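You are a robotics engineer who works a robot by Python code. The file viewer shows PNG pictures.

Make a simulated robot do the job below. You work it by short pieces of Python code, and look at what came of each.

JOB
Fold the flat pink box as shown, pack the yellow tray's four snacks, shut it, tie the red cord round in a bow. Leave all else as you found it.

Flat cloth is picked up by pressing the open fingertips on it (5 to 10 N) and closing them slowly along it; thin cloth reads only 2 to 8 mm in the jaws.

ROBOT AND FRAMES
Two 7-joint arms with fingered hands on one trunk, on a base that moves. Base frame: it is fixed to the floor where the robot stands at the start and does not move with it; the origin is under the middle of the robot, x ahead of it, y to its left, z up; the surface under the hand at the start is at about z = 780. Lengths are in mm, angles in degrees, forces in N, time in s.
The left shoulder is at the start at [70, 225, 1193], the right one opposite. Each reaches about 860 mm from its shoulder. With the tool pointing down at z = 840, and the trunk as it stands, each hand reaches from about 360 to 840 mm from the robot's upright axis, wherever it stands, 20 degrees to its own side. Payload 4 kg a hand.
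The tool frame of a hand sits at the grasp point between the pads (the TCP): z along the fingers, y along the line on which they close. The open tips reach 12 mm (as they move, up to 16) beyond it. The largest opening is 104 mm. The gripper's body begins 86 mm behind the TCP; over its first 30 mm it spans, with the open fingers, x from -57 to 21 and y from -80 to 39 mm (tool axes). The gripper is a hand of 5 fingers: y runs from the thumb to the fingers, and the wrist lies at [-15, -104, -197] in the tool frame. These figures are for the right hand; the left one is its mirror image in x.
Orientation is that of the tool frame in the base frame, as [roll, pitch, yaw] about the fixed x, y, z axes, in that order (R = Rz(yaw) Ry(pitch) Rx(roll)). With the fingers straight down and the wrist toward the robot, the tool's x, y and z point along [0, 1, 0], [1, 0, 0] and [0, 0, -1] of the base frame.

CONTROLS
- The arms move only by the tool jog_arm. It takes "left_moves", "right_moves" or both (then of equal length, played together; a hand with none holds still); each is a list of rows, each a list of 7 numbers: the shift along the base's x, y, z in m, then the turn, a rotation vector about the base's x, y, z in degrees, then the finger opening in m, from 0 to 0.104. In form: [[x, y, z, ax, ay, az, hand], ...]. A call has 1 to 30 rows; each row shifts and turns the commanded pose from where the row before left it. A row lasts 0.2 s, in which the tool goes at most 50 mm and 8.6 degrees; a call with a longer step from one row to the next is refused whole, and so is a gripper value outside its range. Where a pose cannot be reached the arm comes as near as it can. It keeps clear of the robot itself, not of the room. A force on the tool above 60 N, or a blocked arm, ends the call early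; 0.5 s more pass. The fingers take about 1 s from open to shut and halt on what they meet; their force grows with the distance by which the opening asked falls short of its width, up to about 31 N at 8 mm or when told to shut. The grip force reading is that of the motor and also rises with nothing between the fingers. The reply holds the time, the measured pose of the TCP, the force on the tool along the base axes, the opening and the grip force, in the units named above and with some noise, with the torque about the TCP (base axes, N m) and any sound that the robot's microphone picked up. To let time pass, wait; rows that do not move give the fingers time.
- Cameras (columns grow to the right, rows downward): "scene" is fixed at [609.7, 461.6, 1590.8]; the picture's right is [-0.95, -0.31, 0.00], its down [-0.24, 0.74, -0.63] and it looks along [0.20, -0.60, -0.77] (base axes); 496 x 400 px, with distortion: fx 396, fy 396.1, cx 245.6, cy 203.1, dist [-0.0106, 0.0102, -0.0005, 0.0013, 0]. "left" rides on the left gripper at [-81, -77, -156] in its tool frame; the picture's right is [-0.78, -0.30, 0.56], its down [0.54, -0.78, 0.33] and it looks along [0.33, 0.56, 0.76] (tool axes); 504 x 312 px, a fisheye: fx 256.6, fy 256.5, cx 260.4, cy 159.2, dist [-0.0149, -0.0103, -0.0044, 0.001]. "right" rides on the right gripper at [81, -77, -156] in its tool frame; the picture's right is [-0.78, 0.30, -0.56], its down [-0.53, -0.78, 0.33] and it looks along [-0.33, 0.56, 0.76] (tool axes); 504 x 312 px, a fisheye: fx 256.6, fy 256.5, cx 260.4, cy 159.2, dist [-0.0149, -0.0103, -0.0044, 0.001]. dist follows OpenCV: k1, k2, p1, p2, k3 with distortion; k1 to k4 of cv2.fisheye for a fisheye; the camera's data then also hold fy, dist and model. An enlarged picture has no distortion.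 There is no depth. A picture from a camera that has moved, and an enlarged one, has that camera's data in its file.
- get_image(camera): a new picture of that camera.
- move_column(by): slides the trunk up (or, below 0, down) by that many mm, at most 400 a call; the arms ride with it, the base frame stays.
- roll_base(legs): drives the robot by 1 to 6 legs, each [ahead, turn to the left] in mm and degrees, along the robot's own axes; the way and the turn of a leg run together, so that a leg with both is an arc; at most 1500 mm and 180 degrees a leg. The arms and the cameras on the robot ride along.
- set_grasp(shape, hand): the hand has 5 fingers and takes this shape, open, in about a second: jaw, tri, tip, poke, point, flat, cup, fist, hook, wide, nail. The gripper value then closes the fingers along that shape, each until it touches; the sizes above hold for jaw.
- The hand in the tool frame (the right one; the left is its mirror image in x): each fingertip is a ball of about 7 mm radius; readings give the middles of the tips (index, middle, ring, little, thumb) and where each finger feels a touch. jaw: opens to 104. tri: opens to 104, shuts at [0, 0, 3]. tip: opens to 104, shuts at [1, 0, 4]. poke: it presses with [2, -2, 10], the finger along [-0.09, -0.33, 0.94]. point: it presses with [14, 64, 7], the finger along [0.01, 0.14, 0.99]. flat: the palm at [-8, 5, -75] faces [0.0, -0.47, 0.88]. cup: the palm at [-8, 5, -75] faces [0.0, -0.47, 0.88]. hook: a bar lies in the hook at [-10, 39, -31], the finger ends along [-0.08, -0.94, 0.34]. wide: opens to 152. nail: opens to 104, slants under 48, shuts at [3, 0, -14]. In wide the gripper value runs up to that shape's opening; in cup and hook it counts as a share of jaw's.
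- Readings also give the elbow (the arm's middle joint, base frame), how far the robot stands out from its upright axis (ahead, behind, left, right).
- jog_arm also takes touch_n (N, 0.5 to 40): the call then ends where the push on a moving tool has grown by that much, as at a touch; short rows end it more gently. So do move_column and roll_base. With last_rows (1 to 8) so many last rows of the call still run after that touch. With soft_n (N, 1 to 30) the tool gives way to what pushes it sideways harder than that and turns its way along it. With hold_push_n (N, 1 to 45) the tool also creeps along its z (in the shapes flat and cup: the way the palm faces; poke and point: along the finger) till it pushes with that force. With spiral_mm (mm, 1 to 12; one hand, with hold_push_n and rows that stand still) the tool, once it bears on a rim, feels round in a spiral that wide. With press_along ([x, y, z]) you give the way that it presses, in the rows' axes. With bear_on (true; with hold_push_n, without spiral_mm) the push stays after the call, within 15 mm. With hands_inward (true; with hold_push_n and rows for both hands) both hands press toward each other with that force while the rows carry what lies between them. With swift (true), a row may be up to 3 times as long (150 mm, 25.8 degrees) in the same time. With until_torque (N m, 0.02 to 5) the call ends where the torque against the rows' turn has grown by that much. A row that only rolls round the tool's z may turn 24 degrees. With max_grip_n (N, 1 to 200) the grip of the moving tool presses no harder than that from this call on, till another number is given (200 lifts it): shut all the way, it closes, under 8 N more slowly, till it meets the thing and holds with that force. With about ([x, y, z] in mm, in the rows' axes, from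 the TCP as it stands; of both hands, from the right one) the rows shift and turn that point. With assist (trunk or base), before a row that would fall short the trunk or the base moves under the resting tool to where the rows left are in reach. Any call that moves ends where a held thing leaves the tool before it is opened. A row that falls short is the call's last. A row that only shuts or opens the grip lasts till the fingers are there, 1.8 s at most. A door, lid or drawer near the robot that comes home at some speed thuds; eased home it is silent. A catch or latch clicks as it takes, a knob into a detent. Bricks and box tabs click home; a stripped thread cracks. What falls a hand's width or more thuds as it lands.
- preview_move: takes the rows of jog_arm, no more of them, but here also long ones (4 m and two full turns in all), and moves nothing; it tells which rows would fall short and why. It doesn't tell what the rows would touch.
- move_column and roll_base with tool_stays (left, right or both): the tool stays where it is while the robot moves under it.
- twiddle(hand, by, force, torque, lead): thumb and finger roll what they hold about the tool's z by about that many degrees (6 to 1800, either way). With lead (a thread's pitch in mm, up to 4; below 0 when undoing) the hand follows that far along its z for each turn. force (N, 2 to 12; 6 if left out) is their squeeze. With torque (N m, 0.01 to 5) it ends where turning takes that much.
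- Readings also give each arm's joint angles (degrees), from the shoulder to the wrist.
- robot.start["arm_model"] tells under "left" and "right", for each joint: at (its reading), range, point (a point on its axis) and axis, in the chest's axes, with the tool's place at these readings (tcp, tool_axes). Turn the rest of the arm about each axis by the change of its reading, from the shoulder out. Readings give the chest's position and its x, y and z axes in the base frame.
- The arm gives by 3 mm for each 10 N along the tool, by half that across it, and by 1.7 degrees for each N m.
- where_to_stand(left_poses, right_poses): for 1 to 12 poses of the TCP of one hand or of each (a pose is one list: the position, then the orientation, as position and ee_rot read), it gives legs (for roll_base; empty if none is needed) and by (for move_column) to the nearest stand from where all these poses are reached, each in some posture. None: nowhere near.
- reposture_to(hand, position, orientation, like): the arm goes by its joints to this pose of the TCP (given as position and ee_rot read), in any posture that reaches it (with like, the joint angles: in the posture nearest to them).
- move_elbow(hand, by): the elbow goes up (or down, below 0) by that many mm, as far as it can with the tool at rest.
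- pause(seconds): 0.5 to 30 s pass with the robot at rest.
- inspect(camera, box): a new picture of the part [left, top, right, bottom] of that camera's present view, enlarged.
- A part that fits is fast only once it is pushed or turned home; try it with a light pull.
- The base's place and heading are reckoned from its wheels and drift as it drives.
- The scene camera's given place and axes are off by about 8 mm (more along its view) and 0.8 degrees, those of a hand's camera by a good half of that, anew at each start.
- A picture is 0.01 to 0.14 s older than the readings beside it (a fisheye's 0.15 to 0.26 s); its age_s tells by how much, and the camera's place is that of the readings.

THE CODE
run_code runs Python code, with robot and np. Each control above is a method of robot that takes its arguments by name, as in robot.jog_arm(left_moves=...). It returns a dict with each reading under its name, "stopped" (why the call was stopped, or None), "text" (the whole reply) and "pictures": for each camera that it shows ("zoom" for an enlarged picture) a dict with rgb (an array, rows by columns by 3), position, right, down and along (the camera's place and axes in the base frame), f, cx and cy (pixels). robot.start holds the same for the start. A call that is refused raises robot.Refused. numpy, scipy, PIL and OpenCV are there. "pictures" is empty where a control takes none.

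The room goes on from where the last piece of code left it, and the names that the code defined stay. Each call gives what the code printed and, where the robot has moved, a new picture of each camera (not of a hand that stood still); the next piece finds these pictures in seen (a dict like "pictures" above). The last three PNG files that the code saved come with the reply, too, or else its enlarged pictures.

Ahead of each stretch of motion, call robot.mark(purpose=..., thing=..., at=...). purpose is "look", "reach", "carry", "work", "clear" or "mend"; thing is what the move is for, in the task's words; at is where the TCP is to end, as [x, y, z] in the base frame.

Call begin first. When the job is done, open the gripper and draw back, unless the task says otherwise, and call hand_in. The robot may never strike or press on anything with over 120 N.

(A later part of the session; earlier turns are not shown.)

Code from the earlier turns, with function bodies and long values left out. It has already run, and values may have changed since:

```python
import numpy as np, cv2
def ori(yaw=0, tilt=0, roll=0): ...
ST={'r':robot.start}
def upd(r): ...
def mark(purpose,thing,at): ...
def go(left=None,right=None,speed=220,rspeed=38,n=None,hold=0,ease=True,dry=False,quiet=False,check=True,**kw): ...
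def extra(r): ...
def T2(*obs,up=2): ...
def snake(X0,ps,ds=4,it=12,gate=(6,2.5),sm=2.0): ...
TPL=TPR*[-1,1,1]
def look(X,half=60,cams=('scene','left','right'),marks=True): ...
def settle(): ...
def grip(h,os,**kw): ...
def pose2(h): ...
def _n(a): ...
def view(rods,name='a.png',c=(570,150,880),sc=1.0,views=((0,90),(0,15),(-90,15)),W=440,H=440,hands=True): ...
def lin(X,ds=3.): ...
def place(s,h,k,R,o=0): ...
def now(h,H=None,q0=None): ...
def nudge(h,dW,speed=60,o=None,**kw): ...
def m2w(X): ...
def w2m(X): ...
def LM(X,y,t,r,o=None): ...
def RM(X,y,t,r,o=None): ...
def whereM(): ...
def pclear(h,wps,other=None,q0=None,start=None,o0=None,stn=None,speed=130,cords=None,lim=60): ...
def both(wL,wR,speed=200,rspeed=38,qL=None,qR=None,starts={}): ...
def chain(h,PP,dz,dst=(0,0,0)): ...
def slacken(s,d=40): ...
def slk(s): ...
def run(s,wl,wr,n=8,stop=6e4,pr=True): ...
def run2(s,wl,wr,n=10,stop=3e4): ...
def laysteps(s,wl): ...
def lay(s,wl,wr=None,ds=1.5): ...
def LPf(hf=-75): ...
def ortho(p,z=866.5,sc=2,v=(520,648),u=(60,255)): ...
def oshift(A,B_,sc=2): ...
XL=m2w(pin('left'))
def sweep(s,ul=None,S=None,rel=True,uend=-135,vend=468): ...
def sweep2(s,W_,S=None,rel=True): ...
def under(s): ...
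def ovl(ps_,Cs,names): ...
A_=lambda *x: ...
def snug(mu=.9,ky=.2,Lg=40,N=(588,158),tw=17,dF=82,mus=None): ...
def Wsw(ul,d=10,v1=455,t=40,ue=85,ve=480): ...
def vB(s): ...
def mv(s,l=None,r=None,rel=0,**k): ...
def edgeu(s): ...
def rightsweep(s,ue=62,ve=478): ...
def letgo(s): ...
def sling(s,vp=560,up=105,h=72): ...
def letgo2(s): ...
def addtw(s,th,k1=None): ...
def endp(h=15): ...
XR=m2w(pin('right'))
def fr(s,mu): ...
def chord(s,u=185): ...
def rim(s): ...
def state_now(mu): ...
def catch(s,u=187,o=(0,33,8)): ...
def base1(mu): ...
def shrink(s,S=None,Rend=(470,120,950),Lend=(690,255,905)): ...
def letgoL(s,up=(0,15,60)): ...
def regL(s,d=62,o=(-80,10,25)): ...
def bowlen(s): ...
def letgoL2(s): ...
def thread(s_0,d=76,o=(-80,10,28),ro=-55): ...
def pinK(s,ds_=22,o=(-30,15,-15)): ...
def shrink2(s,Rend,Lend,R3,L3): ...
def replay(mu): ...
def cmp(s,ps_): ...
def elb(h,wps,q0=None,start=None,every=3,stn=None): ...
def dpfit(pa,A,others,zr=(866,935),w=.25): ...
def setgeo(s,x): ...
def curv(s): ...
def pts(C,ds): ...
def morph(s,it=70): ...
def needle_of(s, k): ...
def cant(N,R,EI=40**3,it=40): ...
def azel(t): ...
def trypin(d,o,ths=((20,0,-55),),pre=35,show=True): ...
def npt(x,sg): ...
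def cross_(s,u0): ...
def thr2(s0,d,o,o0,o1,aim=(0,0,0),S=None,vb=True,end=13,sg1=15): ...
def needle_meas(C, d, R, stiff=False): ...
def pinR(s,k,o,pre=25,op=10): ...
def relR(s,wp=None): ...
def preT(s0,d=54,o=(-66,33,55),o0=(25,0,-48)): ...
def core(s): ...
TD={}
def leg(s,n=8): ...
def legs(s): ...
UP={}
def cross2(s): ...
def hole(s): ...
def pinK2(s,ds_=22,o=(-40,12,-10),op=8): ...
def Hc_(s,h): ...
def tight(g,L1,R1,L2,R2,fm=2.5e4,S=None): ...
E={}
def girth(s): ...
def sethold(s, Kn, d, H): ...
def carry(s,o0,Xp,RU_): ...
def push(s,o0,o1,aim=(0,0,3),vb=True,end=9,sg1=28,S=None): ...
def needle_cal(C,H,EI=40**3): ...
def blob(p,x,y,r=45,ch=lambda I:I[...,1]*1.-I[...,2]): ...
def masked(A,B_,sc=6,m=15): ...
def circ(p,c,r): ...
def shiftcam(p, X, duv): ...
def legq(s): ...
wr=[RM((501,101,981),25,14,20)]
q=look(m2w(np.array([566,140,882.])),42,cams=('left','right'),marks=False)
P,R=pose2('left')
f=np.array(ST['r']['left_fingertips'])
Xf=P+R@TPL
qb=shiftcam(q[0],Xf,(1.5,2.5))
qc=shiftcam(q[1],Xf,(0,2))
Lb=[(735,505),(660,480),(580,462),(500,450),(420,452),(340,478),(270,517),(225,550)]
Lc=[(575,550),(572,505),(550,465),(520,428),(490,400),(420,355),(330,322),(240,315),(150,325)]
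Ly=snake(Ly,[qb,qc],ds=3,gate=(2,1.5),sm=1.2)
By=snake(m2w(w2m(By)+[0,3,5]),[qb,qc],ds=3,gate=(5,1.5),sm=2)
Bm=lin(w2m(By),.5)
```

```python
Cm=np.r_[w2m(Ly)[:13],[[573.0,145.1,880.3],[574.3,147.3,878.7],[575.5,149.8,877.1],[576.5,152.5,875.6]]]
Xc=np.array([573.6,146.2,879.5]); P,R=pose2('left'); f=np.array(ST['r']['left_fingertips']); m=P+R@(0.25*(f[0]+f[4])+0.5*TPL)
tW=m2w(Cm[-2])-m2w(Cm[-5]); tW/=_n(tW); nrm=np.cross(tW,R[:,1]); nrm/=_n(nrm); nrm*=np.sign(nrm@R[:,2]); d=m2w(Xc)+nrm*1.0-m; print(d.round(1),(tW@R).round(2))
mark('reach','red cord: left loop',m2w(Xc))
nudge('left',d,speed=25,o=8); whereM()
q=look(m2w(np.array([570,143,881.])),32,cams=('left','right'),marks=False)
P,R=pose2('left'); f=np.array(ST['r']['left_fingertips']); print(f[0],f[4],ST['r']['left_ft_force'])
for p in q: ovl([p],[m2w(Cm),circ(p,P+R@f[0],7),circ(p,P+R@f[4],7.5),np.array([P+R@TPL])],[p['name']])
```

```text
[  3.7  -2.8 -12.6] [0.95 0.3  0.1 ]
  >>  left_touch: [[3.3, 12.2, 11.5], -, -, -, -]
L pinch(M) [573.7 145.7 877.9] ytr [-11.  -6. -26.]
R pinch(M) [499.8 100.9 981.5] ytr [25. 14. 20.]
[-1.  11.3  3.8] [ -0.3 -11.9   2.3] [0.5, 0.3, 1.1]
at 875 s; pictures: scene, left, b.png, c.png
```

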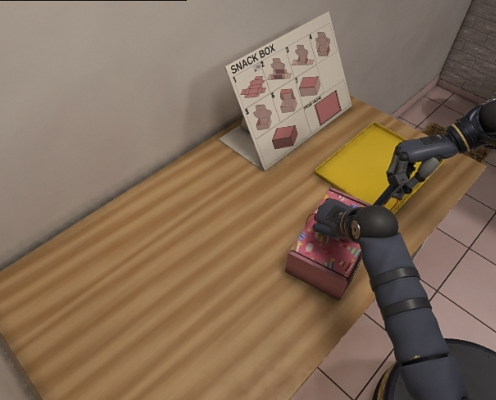

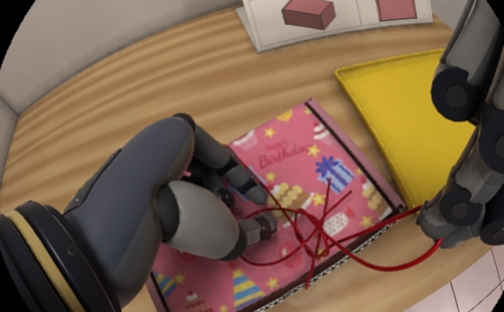

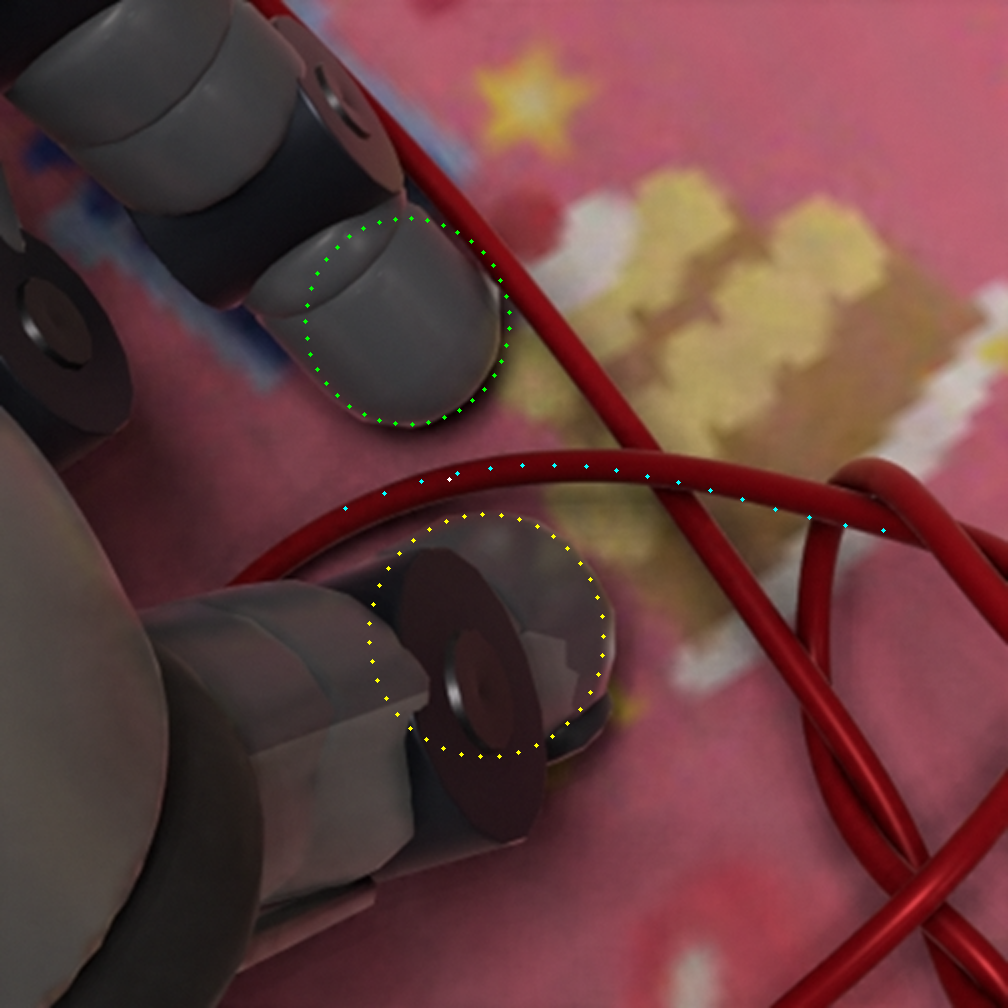

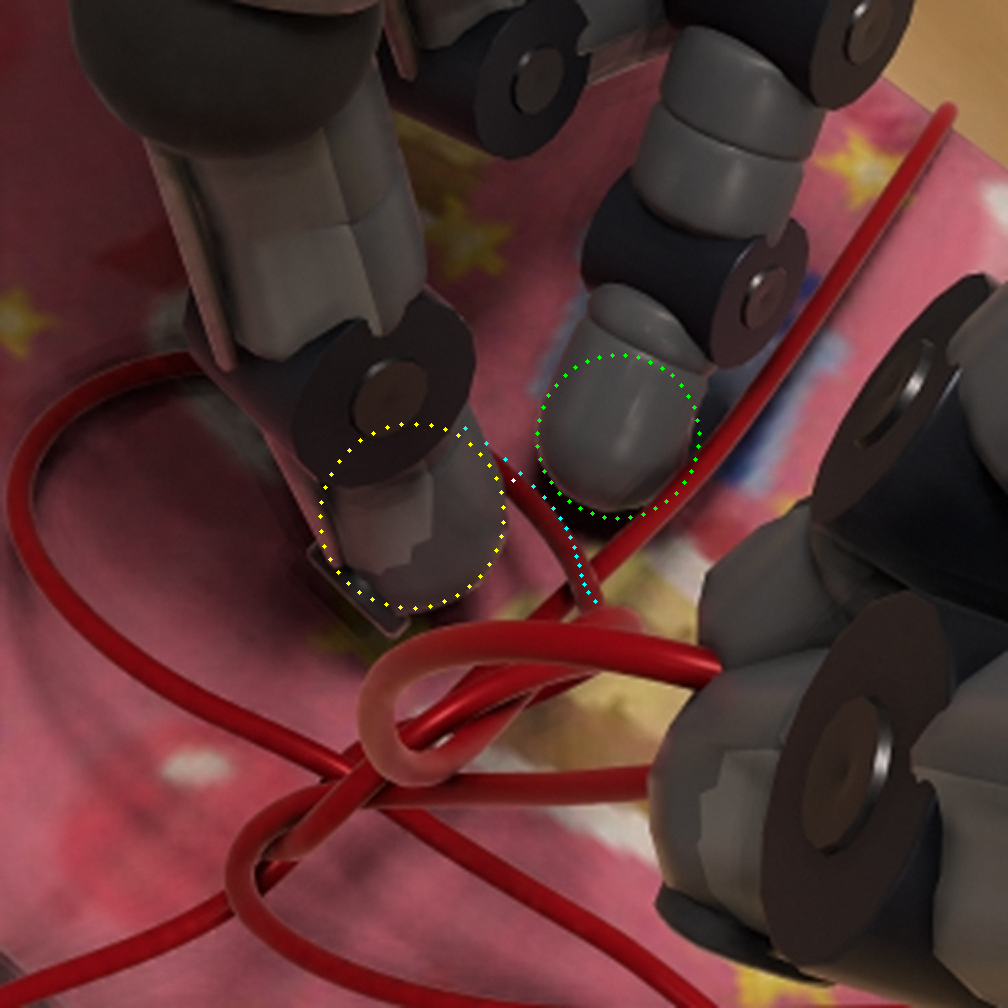

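```python
grip('left',[4,1,0,0],max_grip_n=4)
mark('work','red cord: pull the bow tight',m2w(np.array([580,154,883.])))
go([LM((579,153,884),-13,-2,-23)],None,speed=20,rspeed=10,max_grip_n=4); settle(); whereM()
q=look(m2w(np.array([562,143,884.])),50,cams=('left','right'),marks=False)
```

```text
>>  Lmean [0.04 0.08 0.3 ] | Rmean [ 0.27 -0.06 -0.05]
left w 6.0 g 3.4 [-2.   6.9  2.9] [-1.1 -8.1  1.8] d 15.1 
L [578.5 167.7 887.9] ytr [  1.9  -2.2 -22.8] F [-0.2  0.4  1. ] w 6.0 g 4.0 el [ 219  430 1026] q [ 43  24 -56  93  41 -60  47]
L pinch(M) [579.8 151.6 884.2] ytr [-13.  -2. -23.]
R pinch(M) [499.8 100.8 981.4] ytr [25. 14. 20.]
at 878 s; pictures: scene, left, b.png, c.png
```

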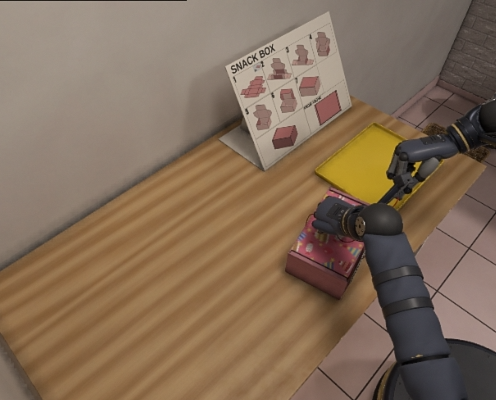

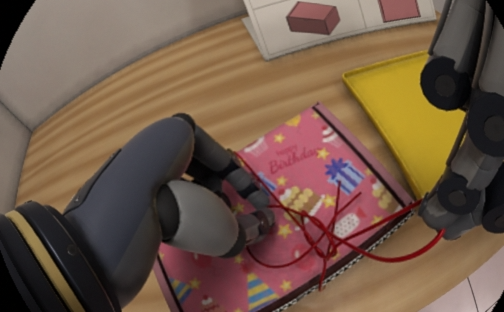

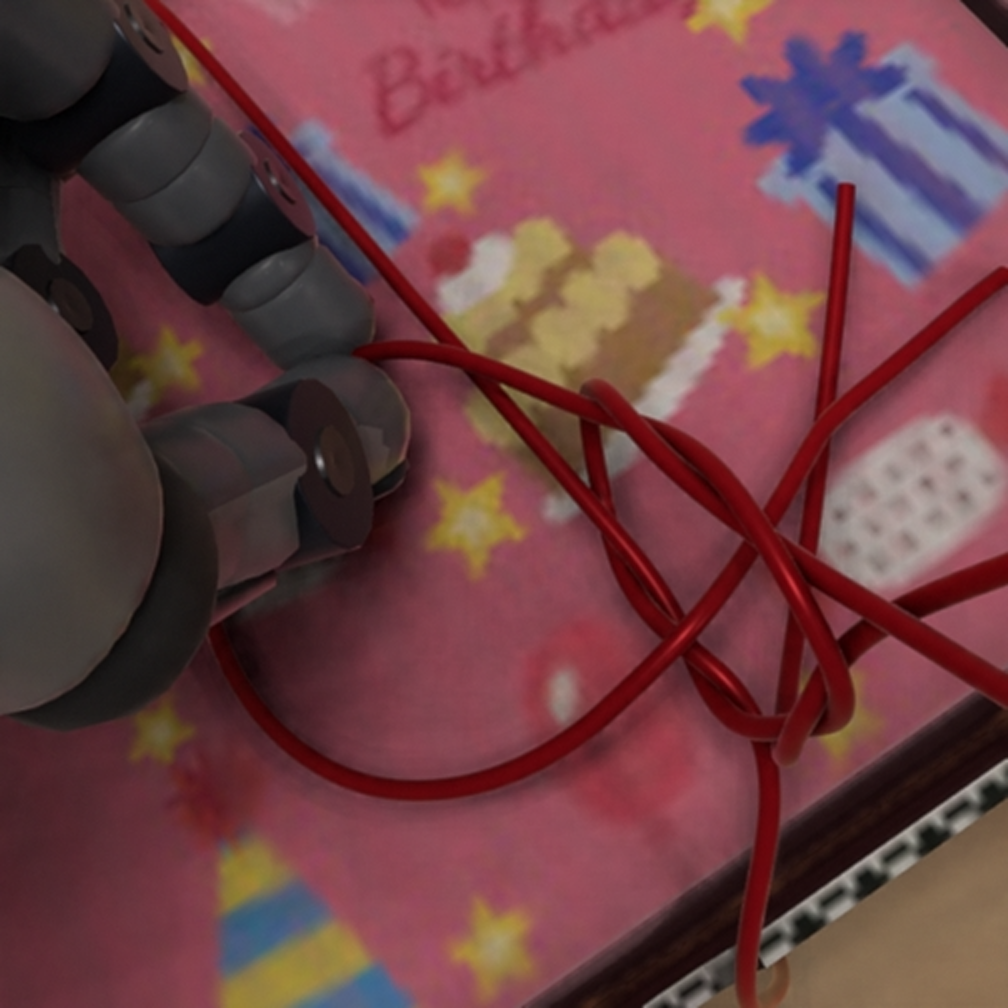

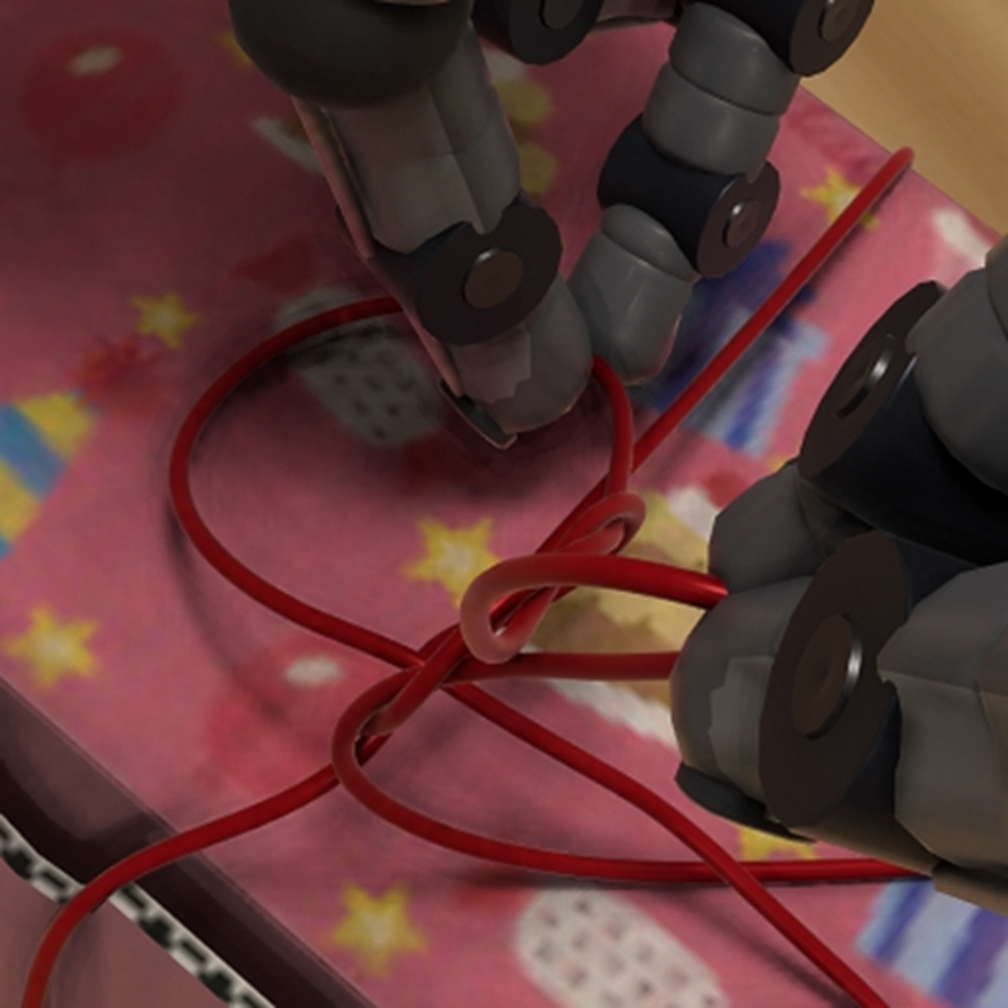

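```python
G2={}
for mu in(.5,.7,.9):
    e=TD['n',mu][1].cp(); e.H.pop('left'); e=mv(e,r=[((500,101,981),25,14,20)],rel=30)
    c,K_,d=leg(e); k=e.nF+int((c+25)/6); X=(e.x[k]+e.x[k+1])/2; place(e,'left',k,ori(-11,-6,-26)); e.relax(10)
    G2[mu]=mv(e,l=[((580,152,884),-13,-2,-23)],rel=20); print(mu,core(G2[mu]),girth(G2[mu]))
PLN={'V':([((586,156,884),-14,0,-20),((596,160,882),-15,2,-18),((612,166,881),-15,4,-16)],[((474,106,952),22,12,18),((456,110,912),18,10,16),((444,110,880),15,8,15)],((680,190,881),-15,4,-16),((380,95,862),12,4,15)),
     'D':([((585,157,884),-14,0,-20),((593,164,882),-15,2,-18),((605,175,881),-15,4,-16)],[((477,98,950),22,12,18),((462,95,910),20,10,16),((453,90,878),18,8,15)],((665,220,881),-15,4,-16),((395,50,860),15,4,15))}
for k,(l1,r1,l2,r2) in PLN.items():
    for mu in G2:
        s=mv(G2[mu],l=l1,r=r1,rel=10,thr=4); print(k,mu,'mid',core(s),girth(s),{h:round(f) for h,f in s.F.items()}); E[k,mu,0]=s
        s=mv(s,l=[l2],r=[r2],rel=10,fmax=4.5e4,ds=1.,thr=4); print('      end',core(s),girth(s),bowlen(s)); E[k,mu]=s
    print(pclear('left',[LM(*w) for w in l1+[l2]],lim=50),pclear('right',[RM(*w) for w in r1+[r2]],lim=50),both([LM(*w) for w in l1],[RM(*w) for w in r1]))
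view([E['V',.7,0],E['V',.7],E['D',.7]],'a.png',c=(540,140,885),sc=1.8,H=380,views=((0,90),(0,5),(-90,5)))
```

```text
left grab at [573. 146. 879.] tip dir in tool [0.98 0.15 0.12]
0.5 core [547. 133. 897.] ext [34.  5. 36.] Ktail 50 (17 off) Ftail 94 20
left grab at [570. 147. 883.] tip dir in tool [0.96 0.23 0.17]
0.7 core [547. 134. 899.] ext [36.  7. 34.] Ktail 54 (17 off) Ftail 96 20
left grab at [565. 141. 886.] tip dir in tool [0.93 0.32 0.18]
0.9 core [548. 132. 896.] ext [38. 15. 33.] Ktail 53 (14 off) Ftail 96 21
V 0.5 mid core [545. 140. 879.] ext [34.  9. 19.] Ktail 50 (12 off) Ftail 85 19 {'right': 2548, 'left': 2873}
taut at 29 / 73 {'left': array([641., 177., 884.]), 'right': array([418., 103., 876.])}
      end core [542. 143. 877.] ext [18.  7.  8.] Ktail 41 (1 off) Ftail 54 15 F loop [248] tail 58 | K loop [212] tail 24
V 0.7 mid core [546. 139. 878.] ext [33. 11. 16.] Ktail 57 (11 off) Ftail 87 19 {'right': 6183, 'left': 5014}
taut at 21 / 73 {'left': array([633., 175., 884.]), 'right': array([425., 104., 878.])}
      end core [543. 142. 877.] ext [20.  8.  9.] Ktail 63 (2 off) Ftail 63 18 F loop [227] tail 64 | K loop [189] tail 49
V 0.9 mid core [548. 140. 878.] ext [31. 16. 13.] Ktail 62 (12 off) Ftail 85 19 {'right': 15944, 'left': 11765}
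taut at 11 / 73 {'left': array([624., 171., 884.]), 'right': array([434., 106., 880.])}
      end core [543. 141. 878.] ext [25. 12.  7.] Ktail 63 (6 off) Ftail 78 19 F loop [212, 51] tail 17 | K loop [186, 46] tail 1
({'box': (8, 'thumb')}, array([ 51.,  20., -57.,  73.,  44., -51.,  33.]), array([ 260.,  417., 1054.])) ({'joint': (38, 'q4/4')}, array([ 39.,  47., -85., 134.,   4., -69.,  88.]), array([ 370., -357., 1058.])) ((34, 'cam', 'index'), 'at 1/7')
D 0.5 mid core [545. 139. 879.] ext [33. 10. 20.] Ktail 49 (12 off) Ftail 84 19 {'right': 1409, 'left': 1444}
taut at 29 / 75 {'left': array([630., 194., 884.]), 'right': array([430.,  73., 874.])}
      end core [542. 142. 876.] ext [15.  5.  9.] Ktail 51 (4 off) Ftail 52 14 F loop [251] tail 49 | K loop [207] tail 24
D 0.7 mid core [546. 138. 878.] ext [33. 11. 17.] Ktail 56 (12 off) Ftail 87 19 {'right': 3425, 'left': 2703}
taut at 23 / 75 {'left': array([625., 191., 884.]), 'right': array([435.,  76., 876.])}
      end core [542. 140. 876.] ext [16. 10.  9.] Ktail 63 (4 off) Ftail 60 17 F loop [217] tail 58 | K loop [192] tail 31
D 0.9 mid core [547. 137. 876.] ext [31. 17. 15.] Ktail 53 (14 off) Ftail 85 19 {'right': 12863, 'left': 9926}
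taut at 3 / 75 {'left': array([609., 179., 884.]), 'right': array([451.,  87., 880.])}
      end core [546. 138. 877.] ext [30. 16. 12.] Ktail 58 (12 off) Ftail 84 19 F loop [196, 49] tail 21 | K loop [177] tail 3
({'box': (8, 'thumb')}, array([ 49.,  26., -56.,  79.,  45., -51.,  33.]), array([ 238.,  441., 1052.])) ({'box': (42, 'ring'), 'joint': (42, 'q4/4')}, array([ 41.,  57., -84., 133.,   9., -56.,  83.]), array([ 358., -400., 1094.])) ((38, 'cam', 'index'), 'at 0/7')
at 878 s; pictures: a.png
```

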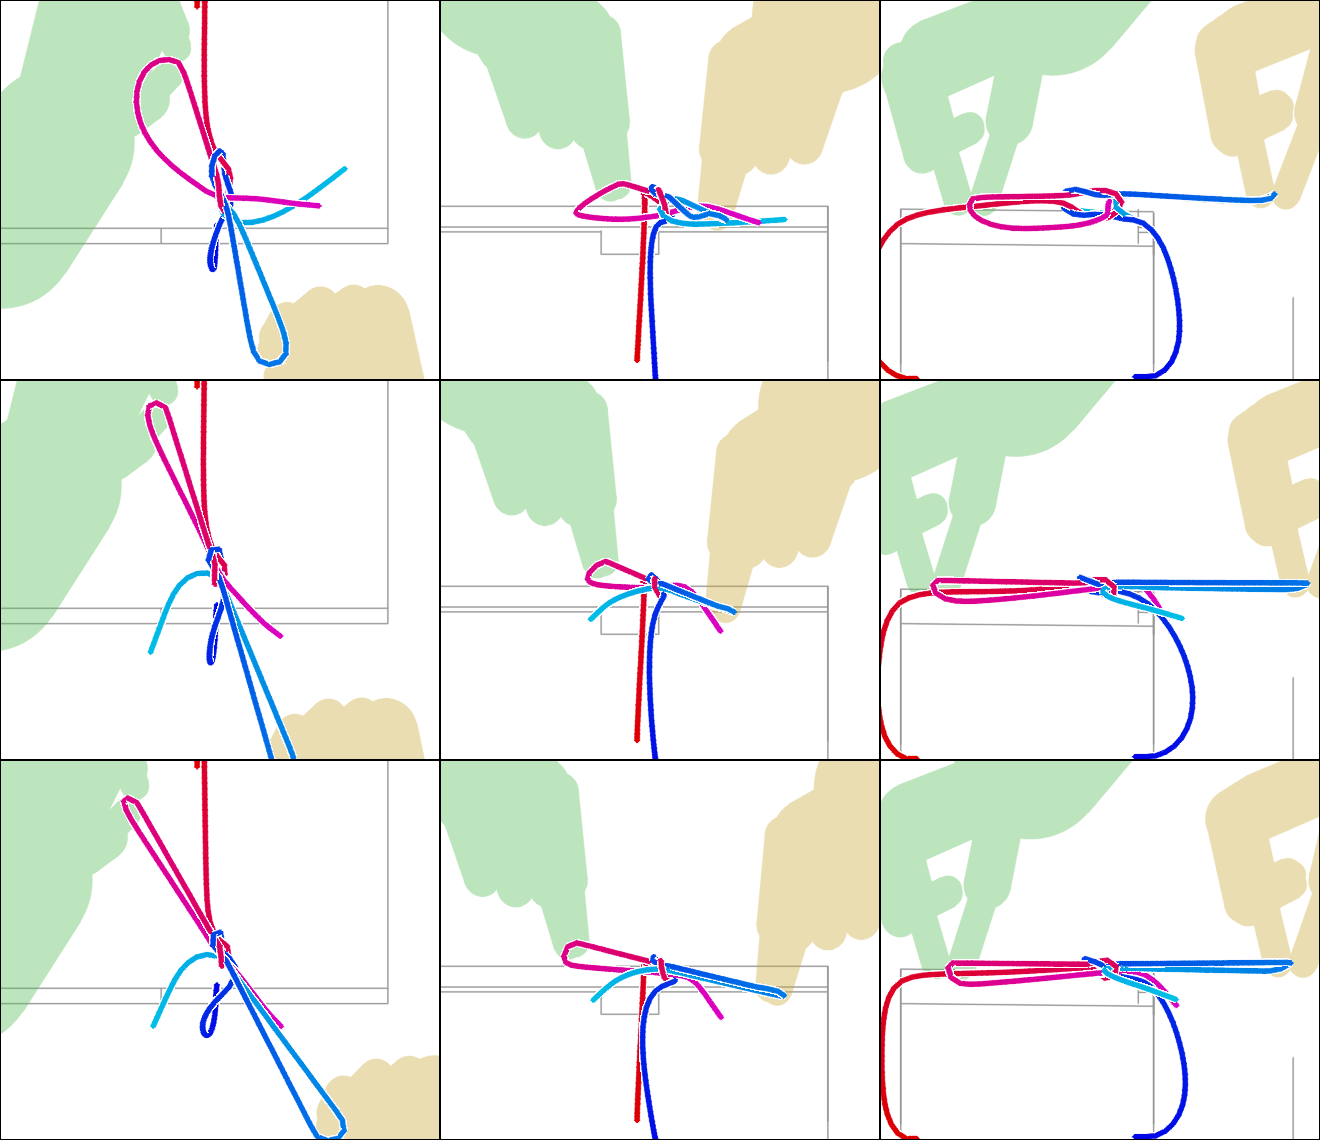

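```python
l1=[((585,156,885),-14,0,-20),((593,161,884),-15,2,-18),((605,168,883),-15,4,-16)]
r1=[((476,101,951),22,12,18),((460,102,912),19,10,16),((451,101,880),16,8,15)]
wl=[LM(*w) for w in l1]; wr=[RM(*w) for w in r1]
print(both(wl,wr),pclear('right',wr,lim=50))
mark('work','red cord: pull the bow tight',m2w(np.array([605,168,883.])))
go(wl,wr,speed=45,rspeed=15,max_grip_n=4); r=settle(); extra(r); whereM()
ps=look(m2w(np.array([548,135,878.])),75,marks=False)
```

```text
((37, 'cam', 'index'), 'at 0/7') ({'box': (45, 'ring')}, array([ 46.,  46., -82., 126.,  12., -60.,  81.]), array([ 394., -346., 1076.]))
L [597.4 191.3 886.5] ytr [ -0.6   4.1 -16. ] F [-0.1 -0.3  1. ] w 6.0 g 4.2 el [ 221  428 1032] q [ 44  24 -57  92  34 -57  46]
R [465.9  83.5 881.5] ytr [30.7  8.1 14.9] F [-0.   0.1  0.1] w 0.0 g 3.6 el [ 390 -348 1078] q [ 46  46 -82 126  11 -60  82]
  >>  Lmean [-0.05  0.06 -0.31] | Rmean [-0.15  0.06 -0.09]
L pinch(M) [604.3 169.3 882.8] ytr [-15.   4. -16.]
R pinch(M) [451.3 100.9 878.5] ytr [16.  8. 15.]
at 882 s; pictures: scene, right, left, a.png, b.png, c.png
```

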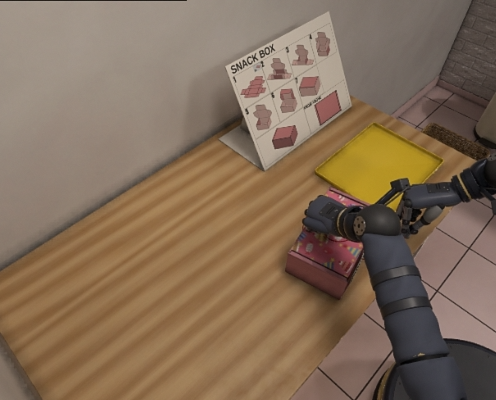

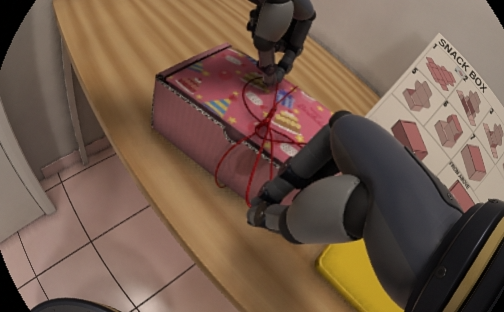

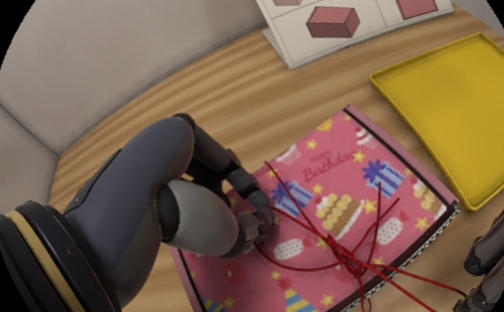

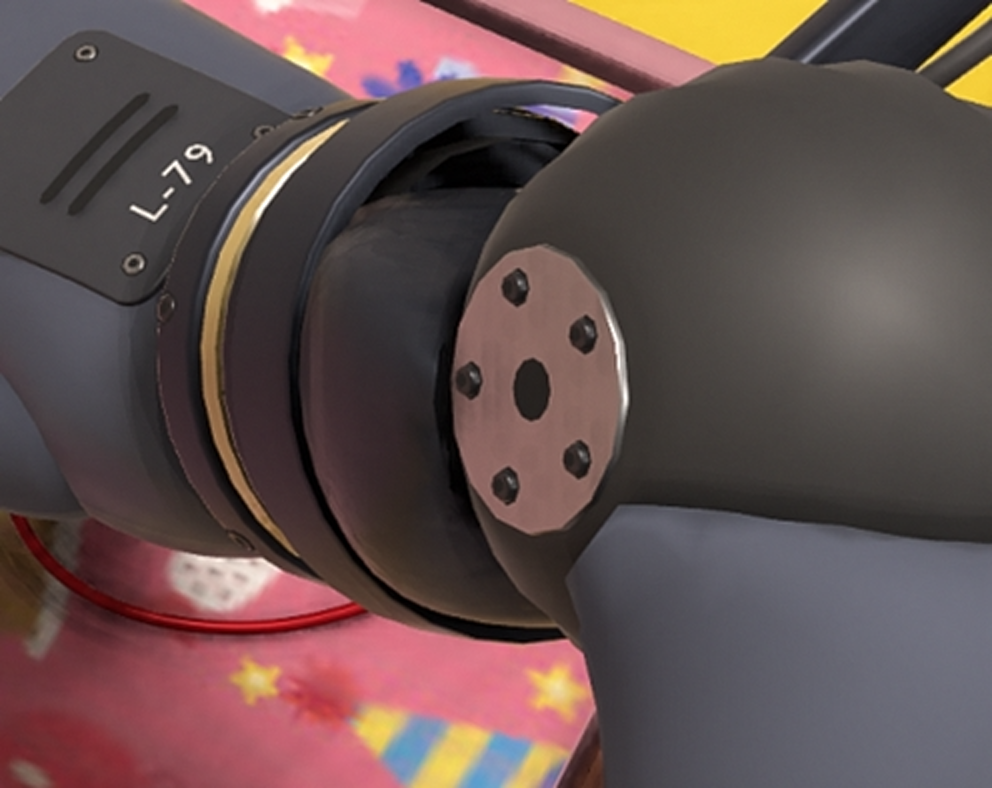

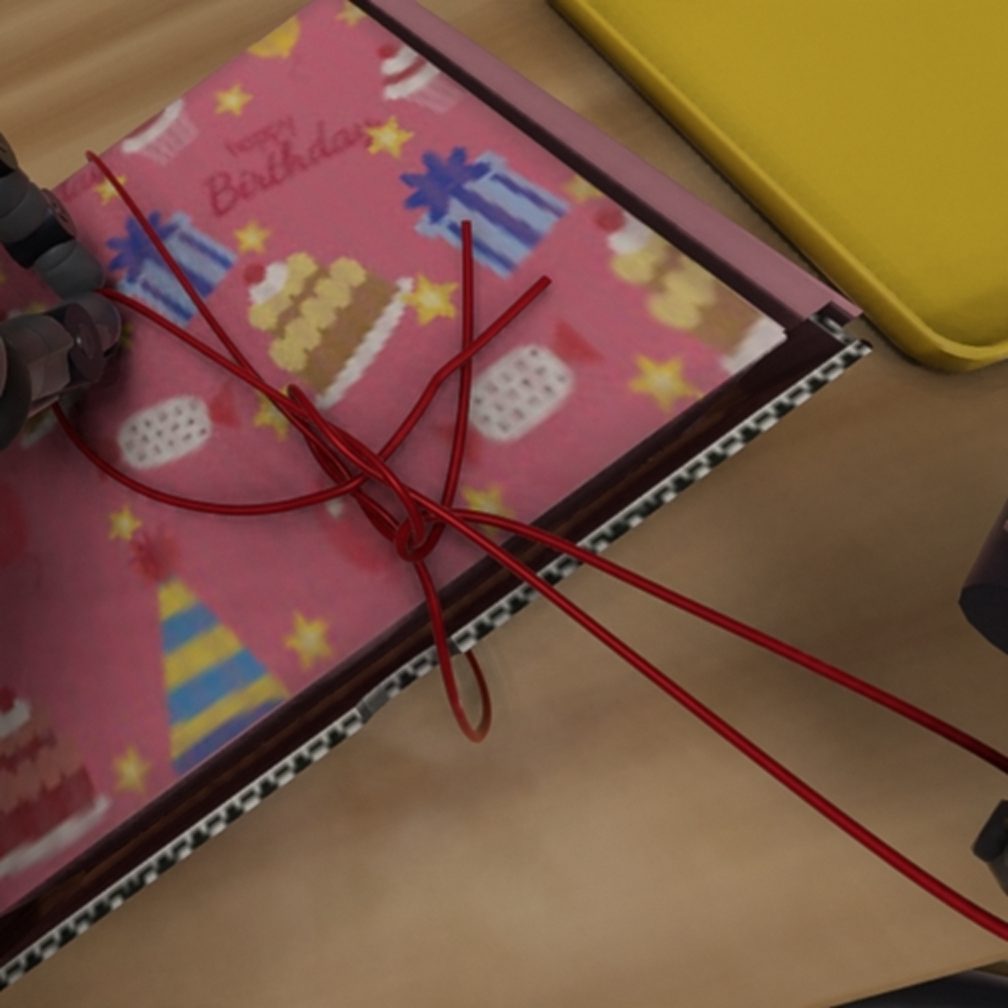

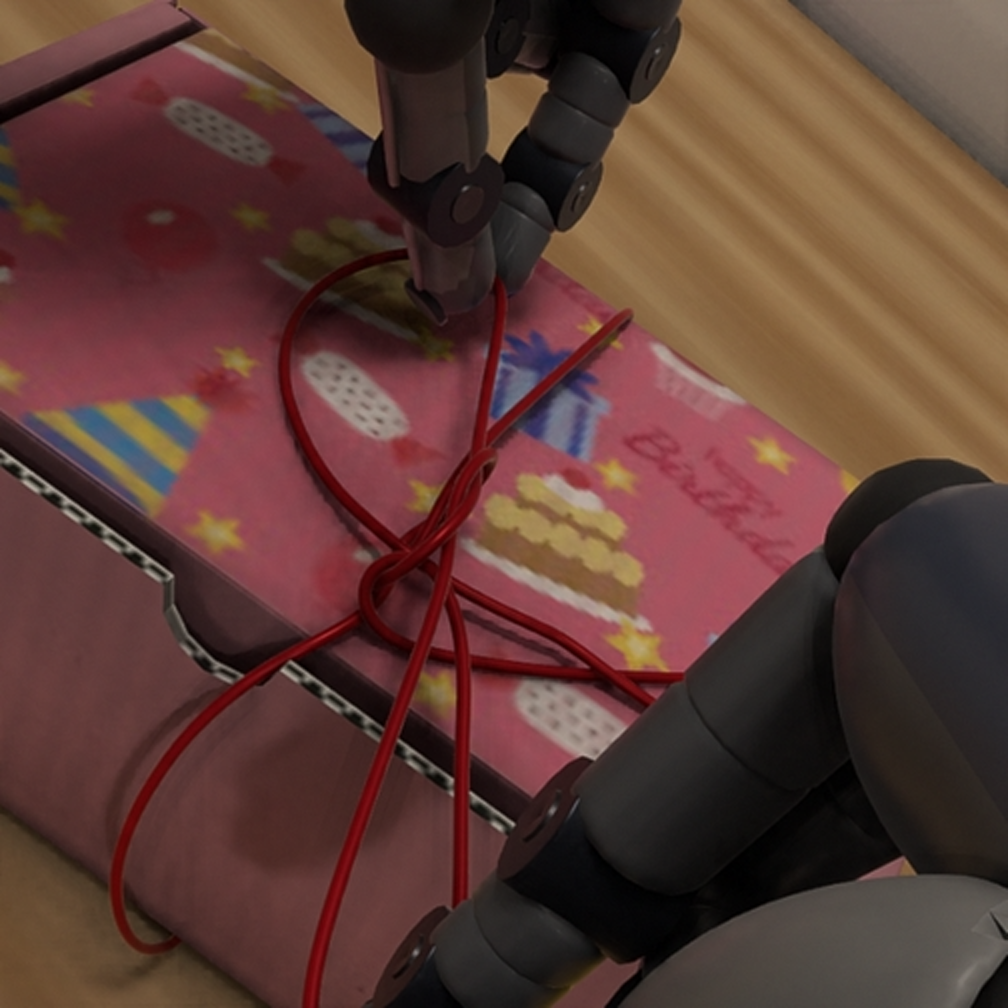

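```python
def pull(dl,dr,speed=15,g=4,ol=(-15,4,-16),or_=(16,8,15)):
    global XL,XR
    XL=XL+np.array(dl,float); XR=XR+np.array(dr,float)
    go([LM(XL,*ol)],[RM(XR,*or_)],speed=speed,rspeed=10,max_grip_n=g,quiet=True); r=upd(robot.pause(seconds=0.8)); extra(r); whereM(); print('w',ST['r']['left_gripper_width'],ST['r']['right_gripper_width'])
XL=np.array([605,168,883.]); XR=np.array([451,101,880.])
pull((15,7.5,0),(-15,-6.5,-2))
ps=look(m2w(np.array([545,135,876.])),65,cams=('left','right'),marks=False)
```

```text
>>  Lmean [-0.22  0.19 -0.02] | Rmean [-0.15  0.01 -0.05]
L pinch(M) [619.4 175.8 882.3] ytr [-15.   4. -16.]
R pinch(M) [436.2  94.1 878.4] ytr [16.  8. 15.]
w 6.0 0.0
at 884 s; pictures: scene, right, left, b.png, c.png
```

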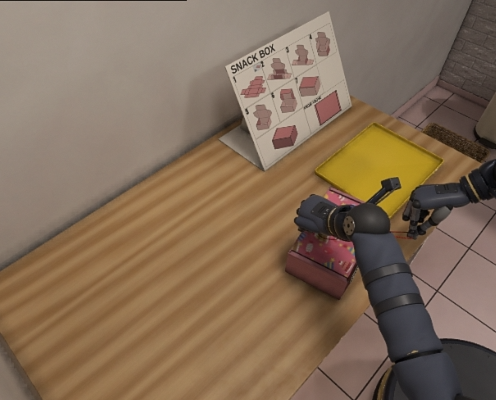

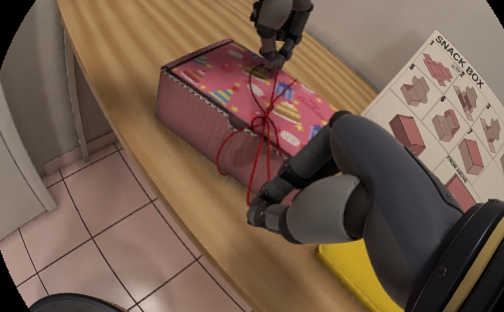

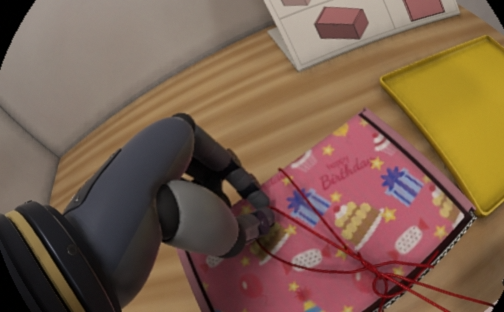

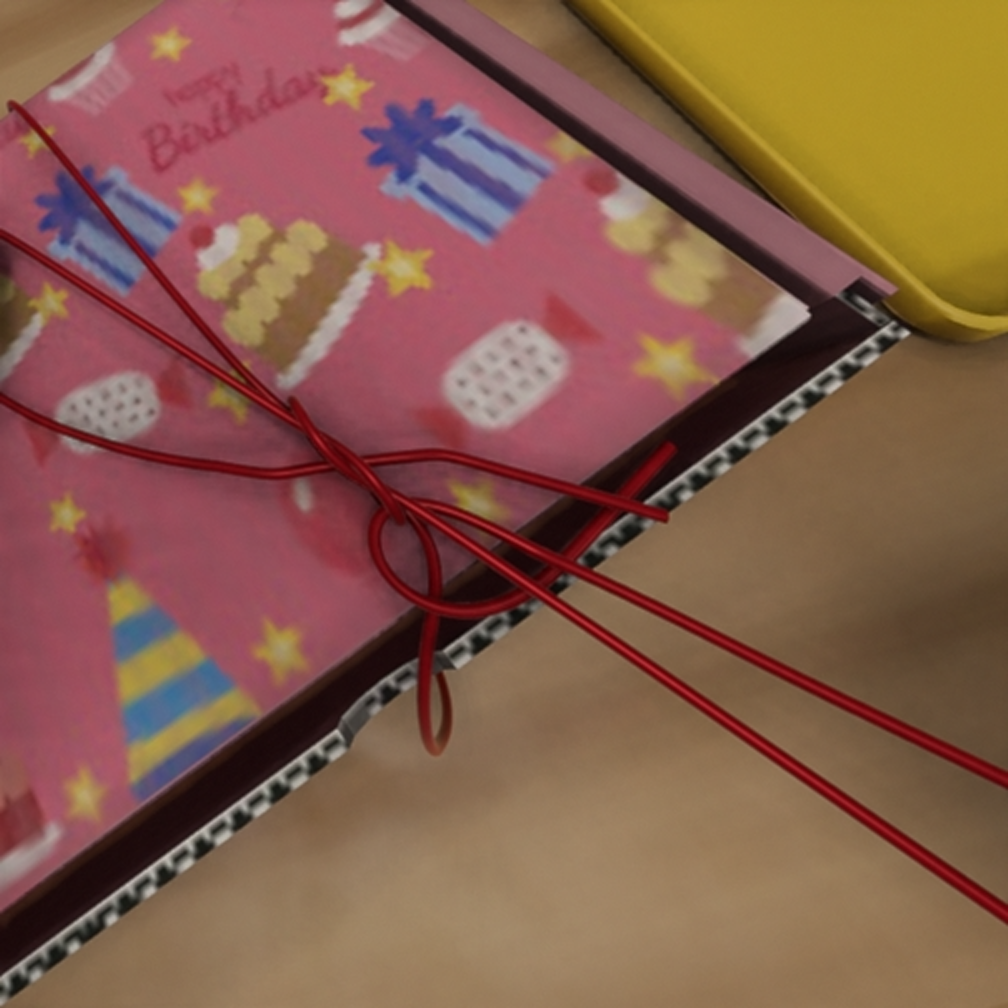

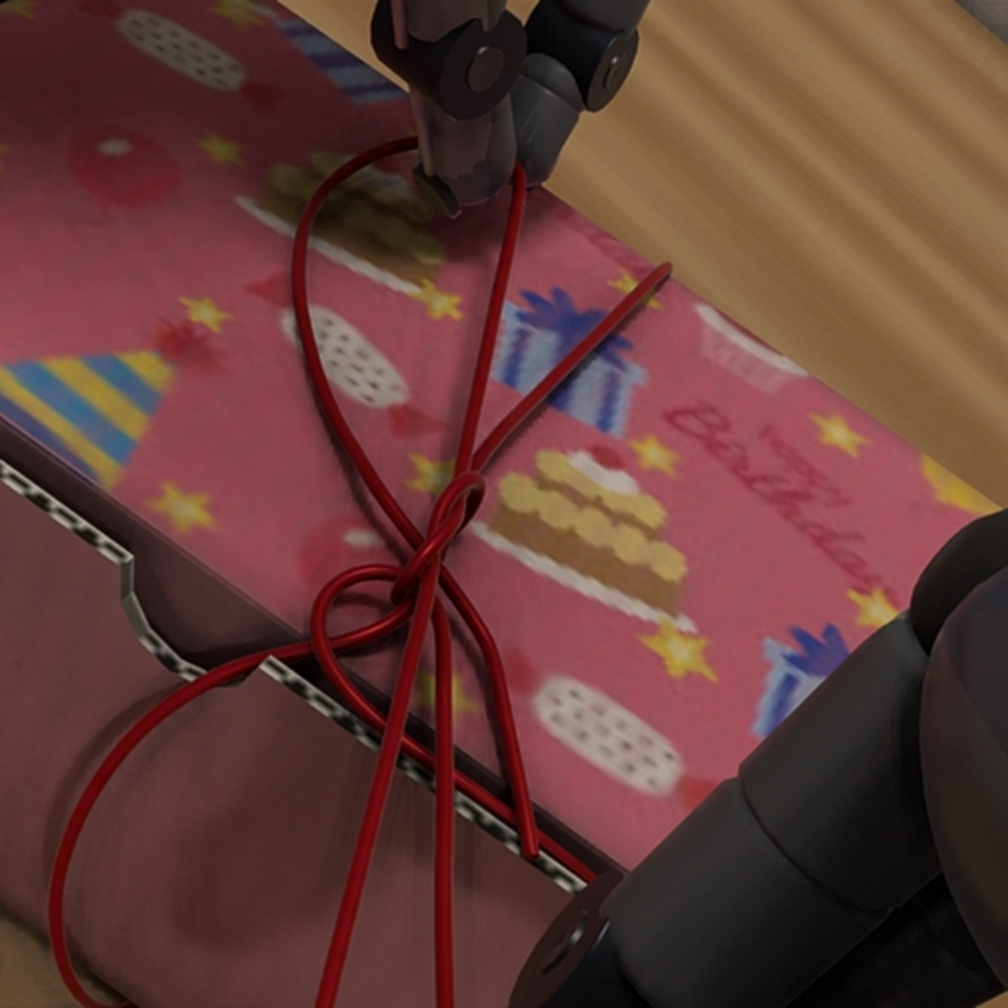

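```python
pull((8,4,0),(-8,-3.5,-1))
ps=look(m2w(np.array([540,138,876.])),55,cams=('left','right'),marks=False)
```

```text
>>  Lmean [-0.22  0.02  0.14] | Rmean [0.41 0.23 0.06]
L pinch(M) [626.1 179.8 881.8] ytr [-15.   4. -16.]
R pinch(M) [429.5  90.5 877.2] ytr [16.  8. 15.]
w 6.0 0.0
at 886 s; pictures: scene, right, left, b.png, c.png
```

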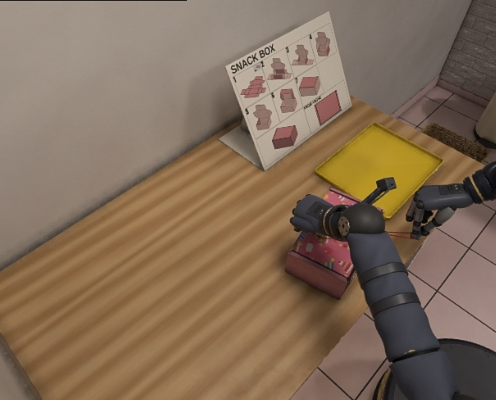

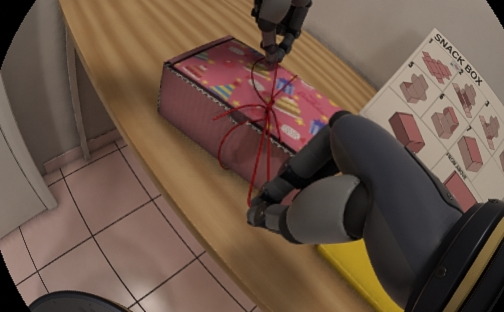

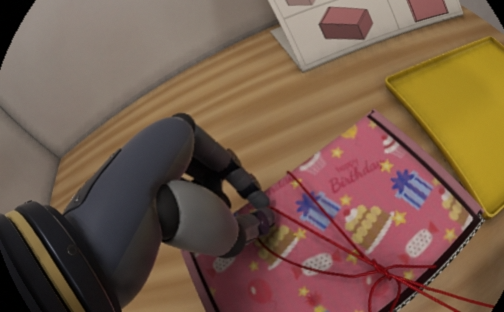

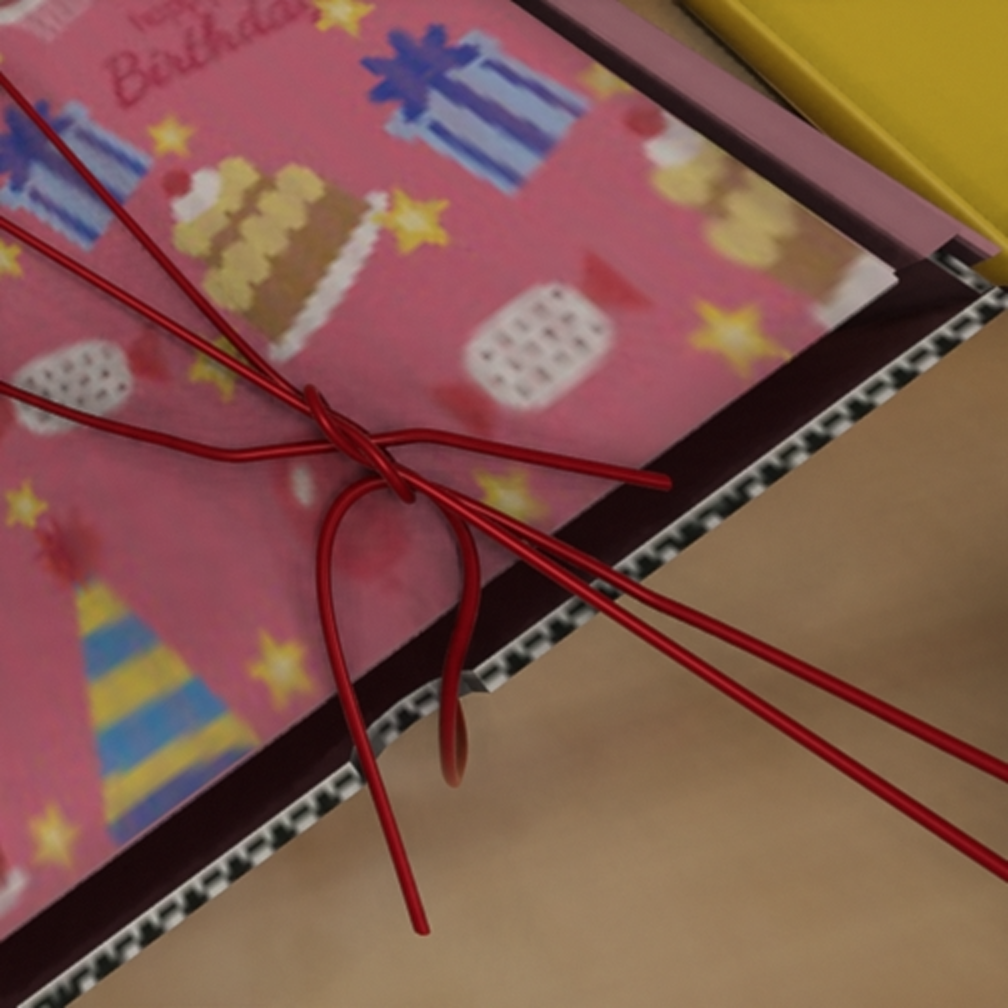

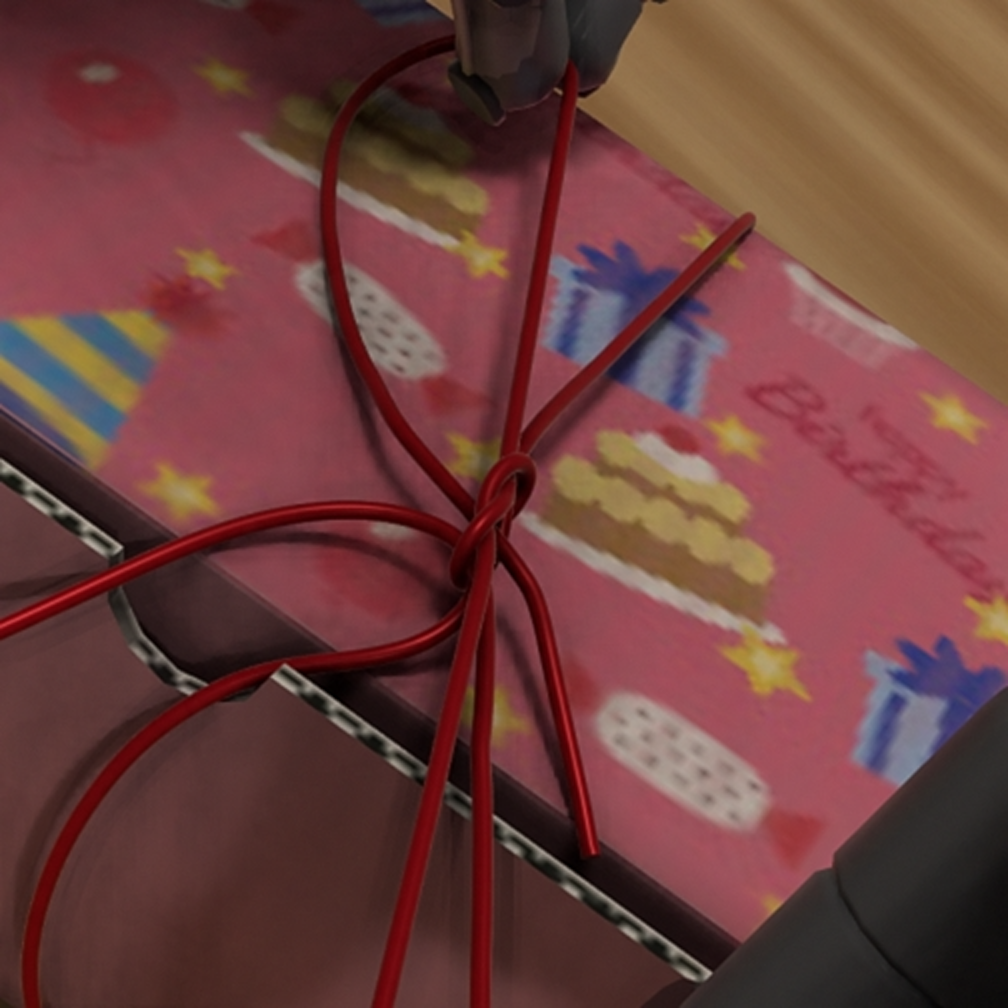

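```python
pull((4.5,2,0),(-4.5,-2,-0.5))
ps=look(m2w(np.array([540,138,876.])),55,cams=('left','right'),marks=False)
```

```text
>>  Lmean [-1.24 -1.18  0.06] | Rmean [ 1.4   0.66 -0.16]
L pinch(M) [633.5 180.9 883.3] ytr [-15.   4. -16.]
R pinch(M) [425.6  89.1 876.4] ytr [16.  8. 15.]
w 6.6 0.0
at 888 s; pictures: scene, right, left, b.png, c.png
```

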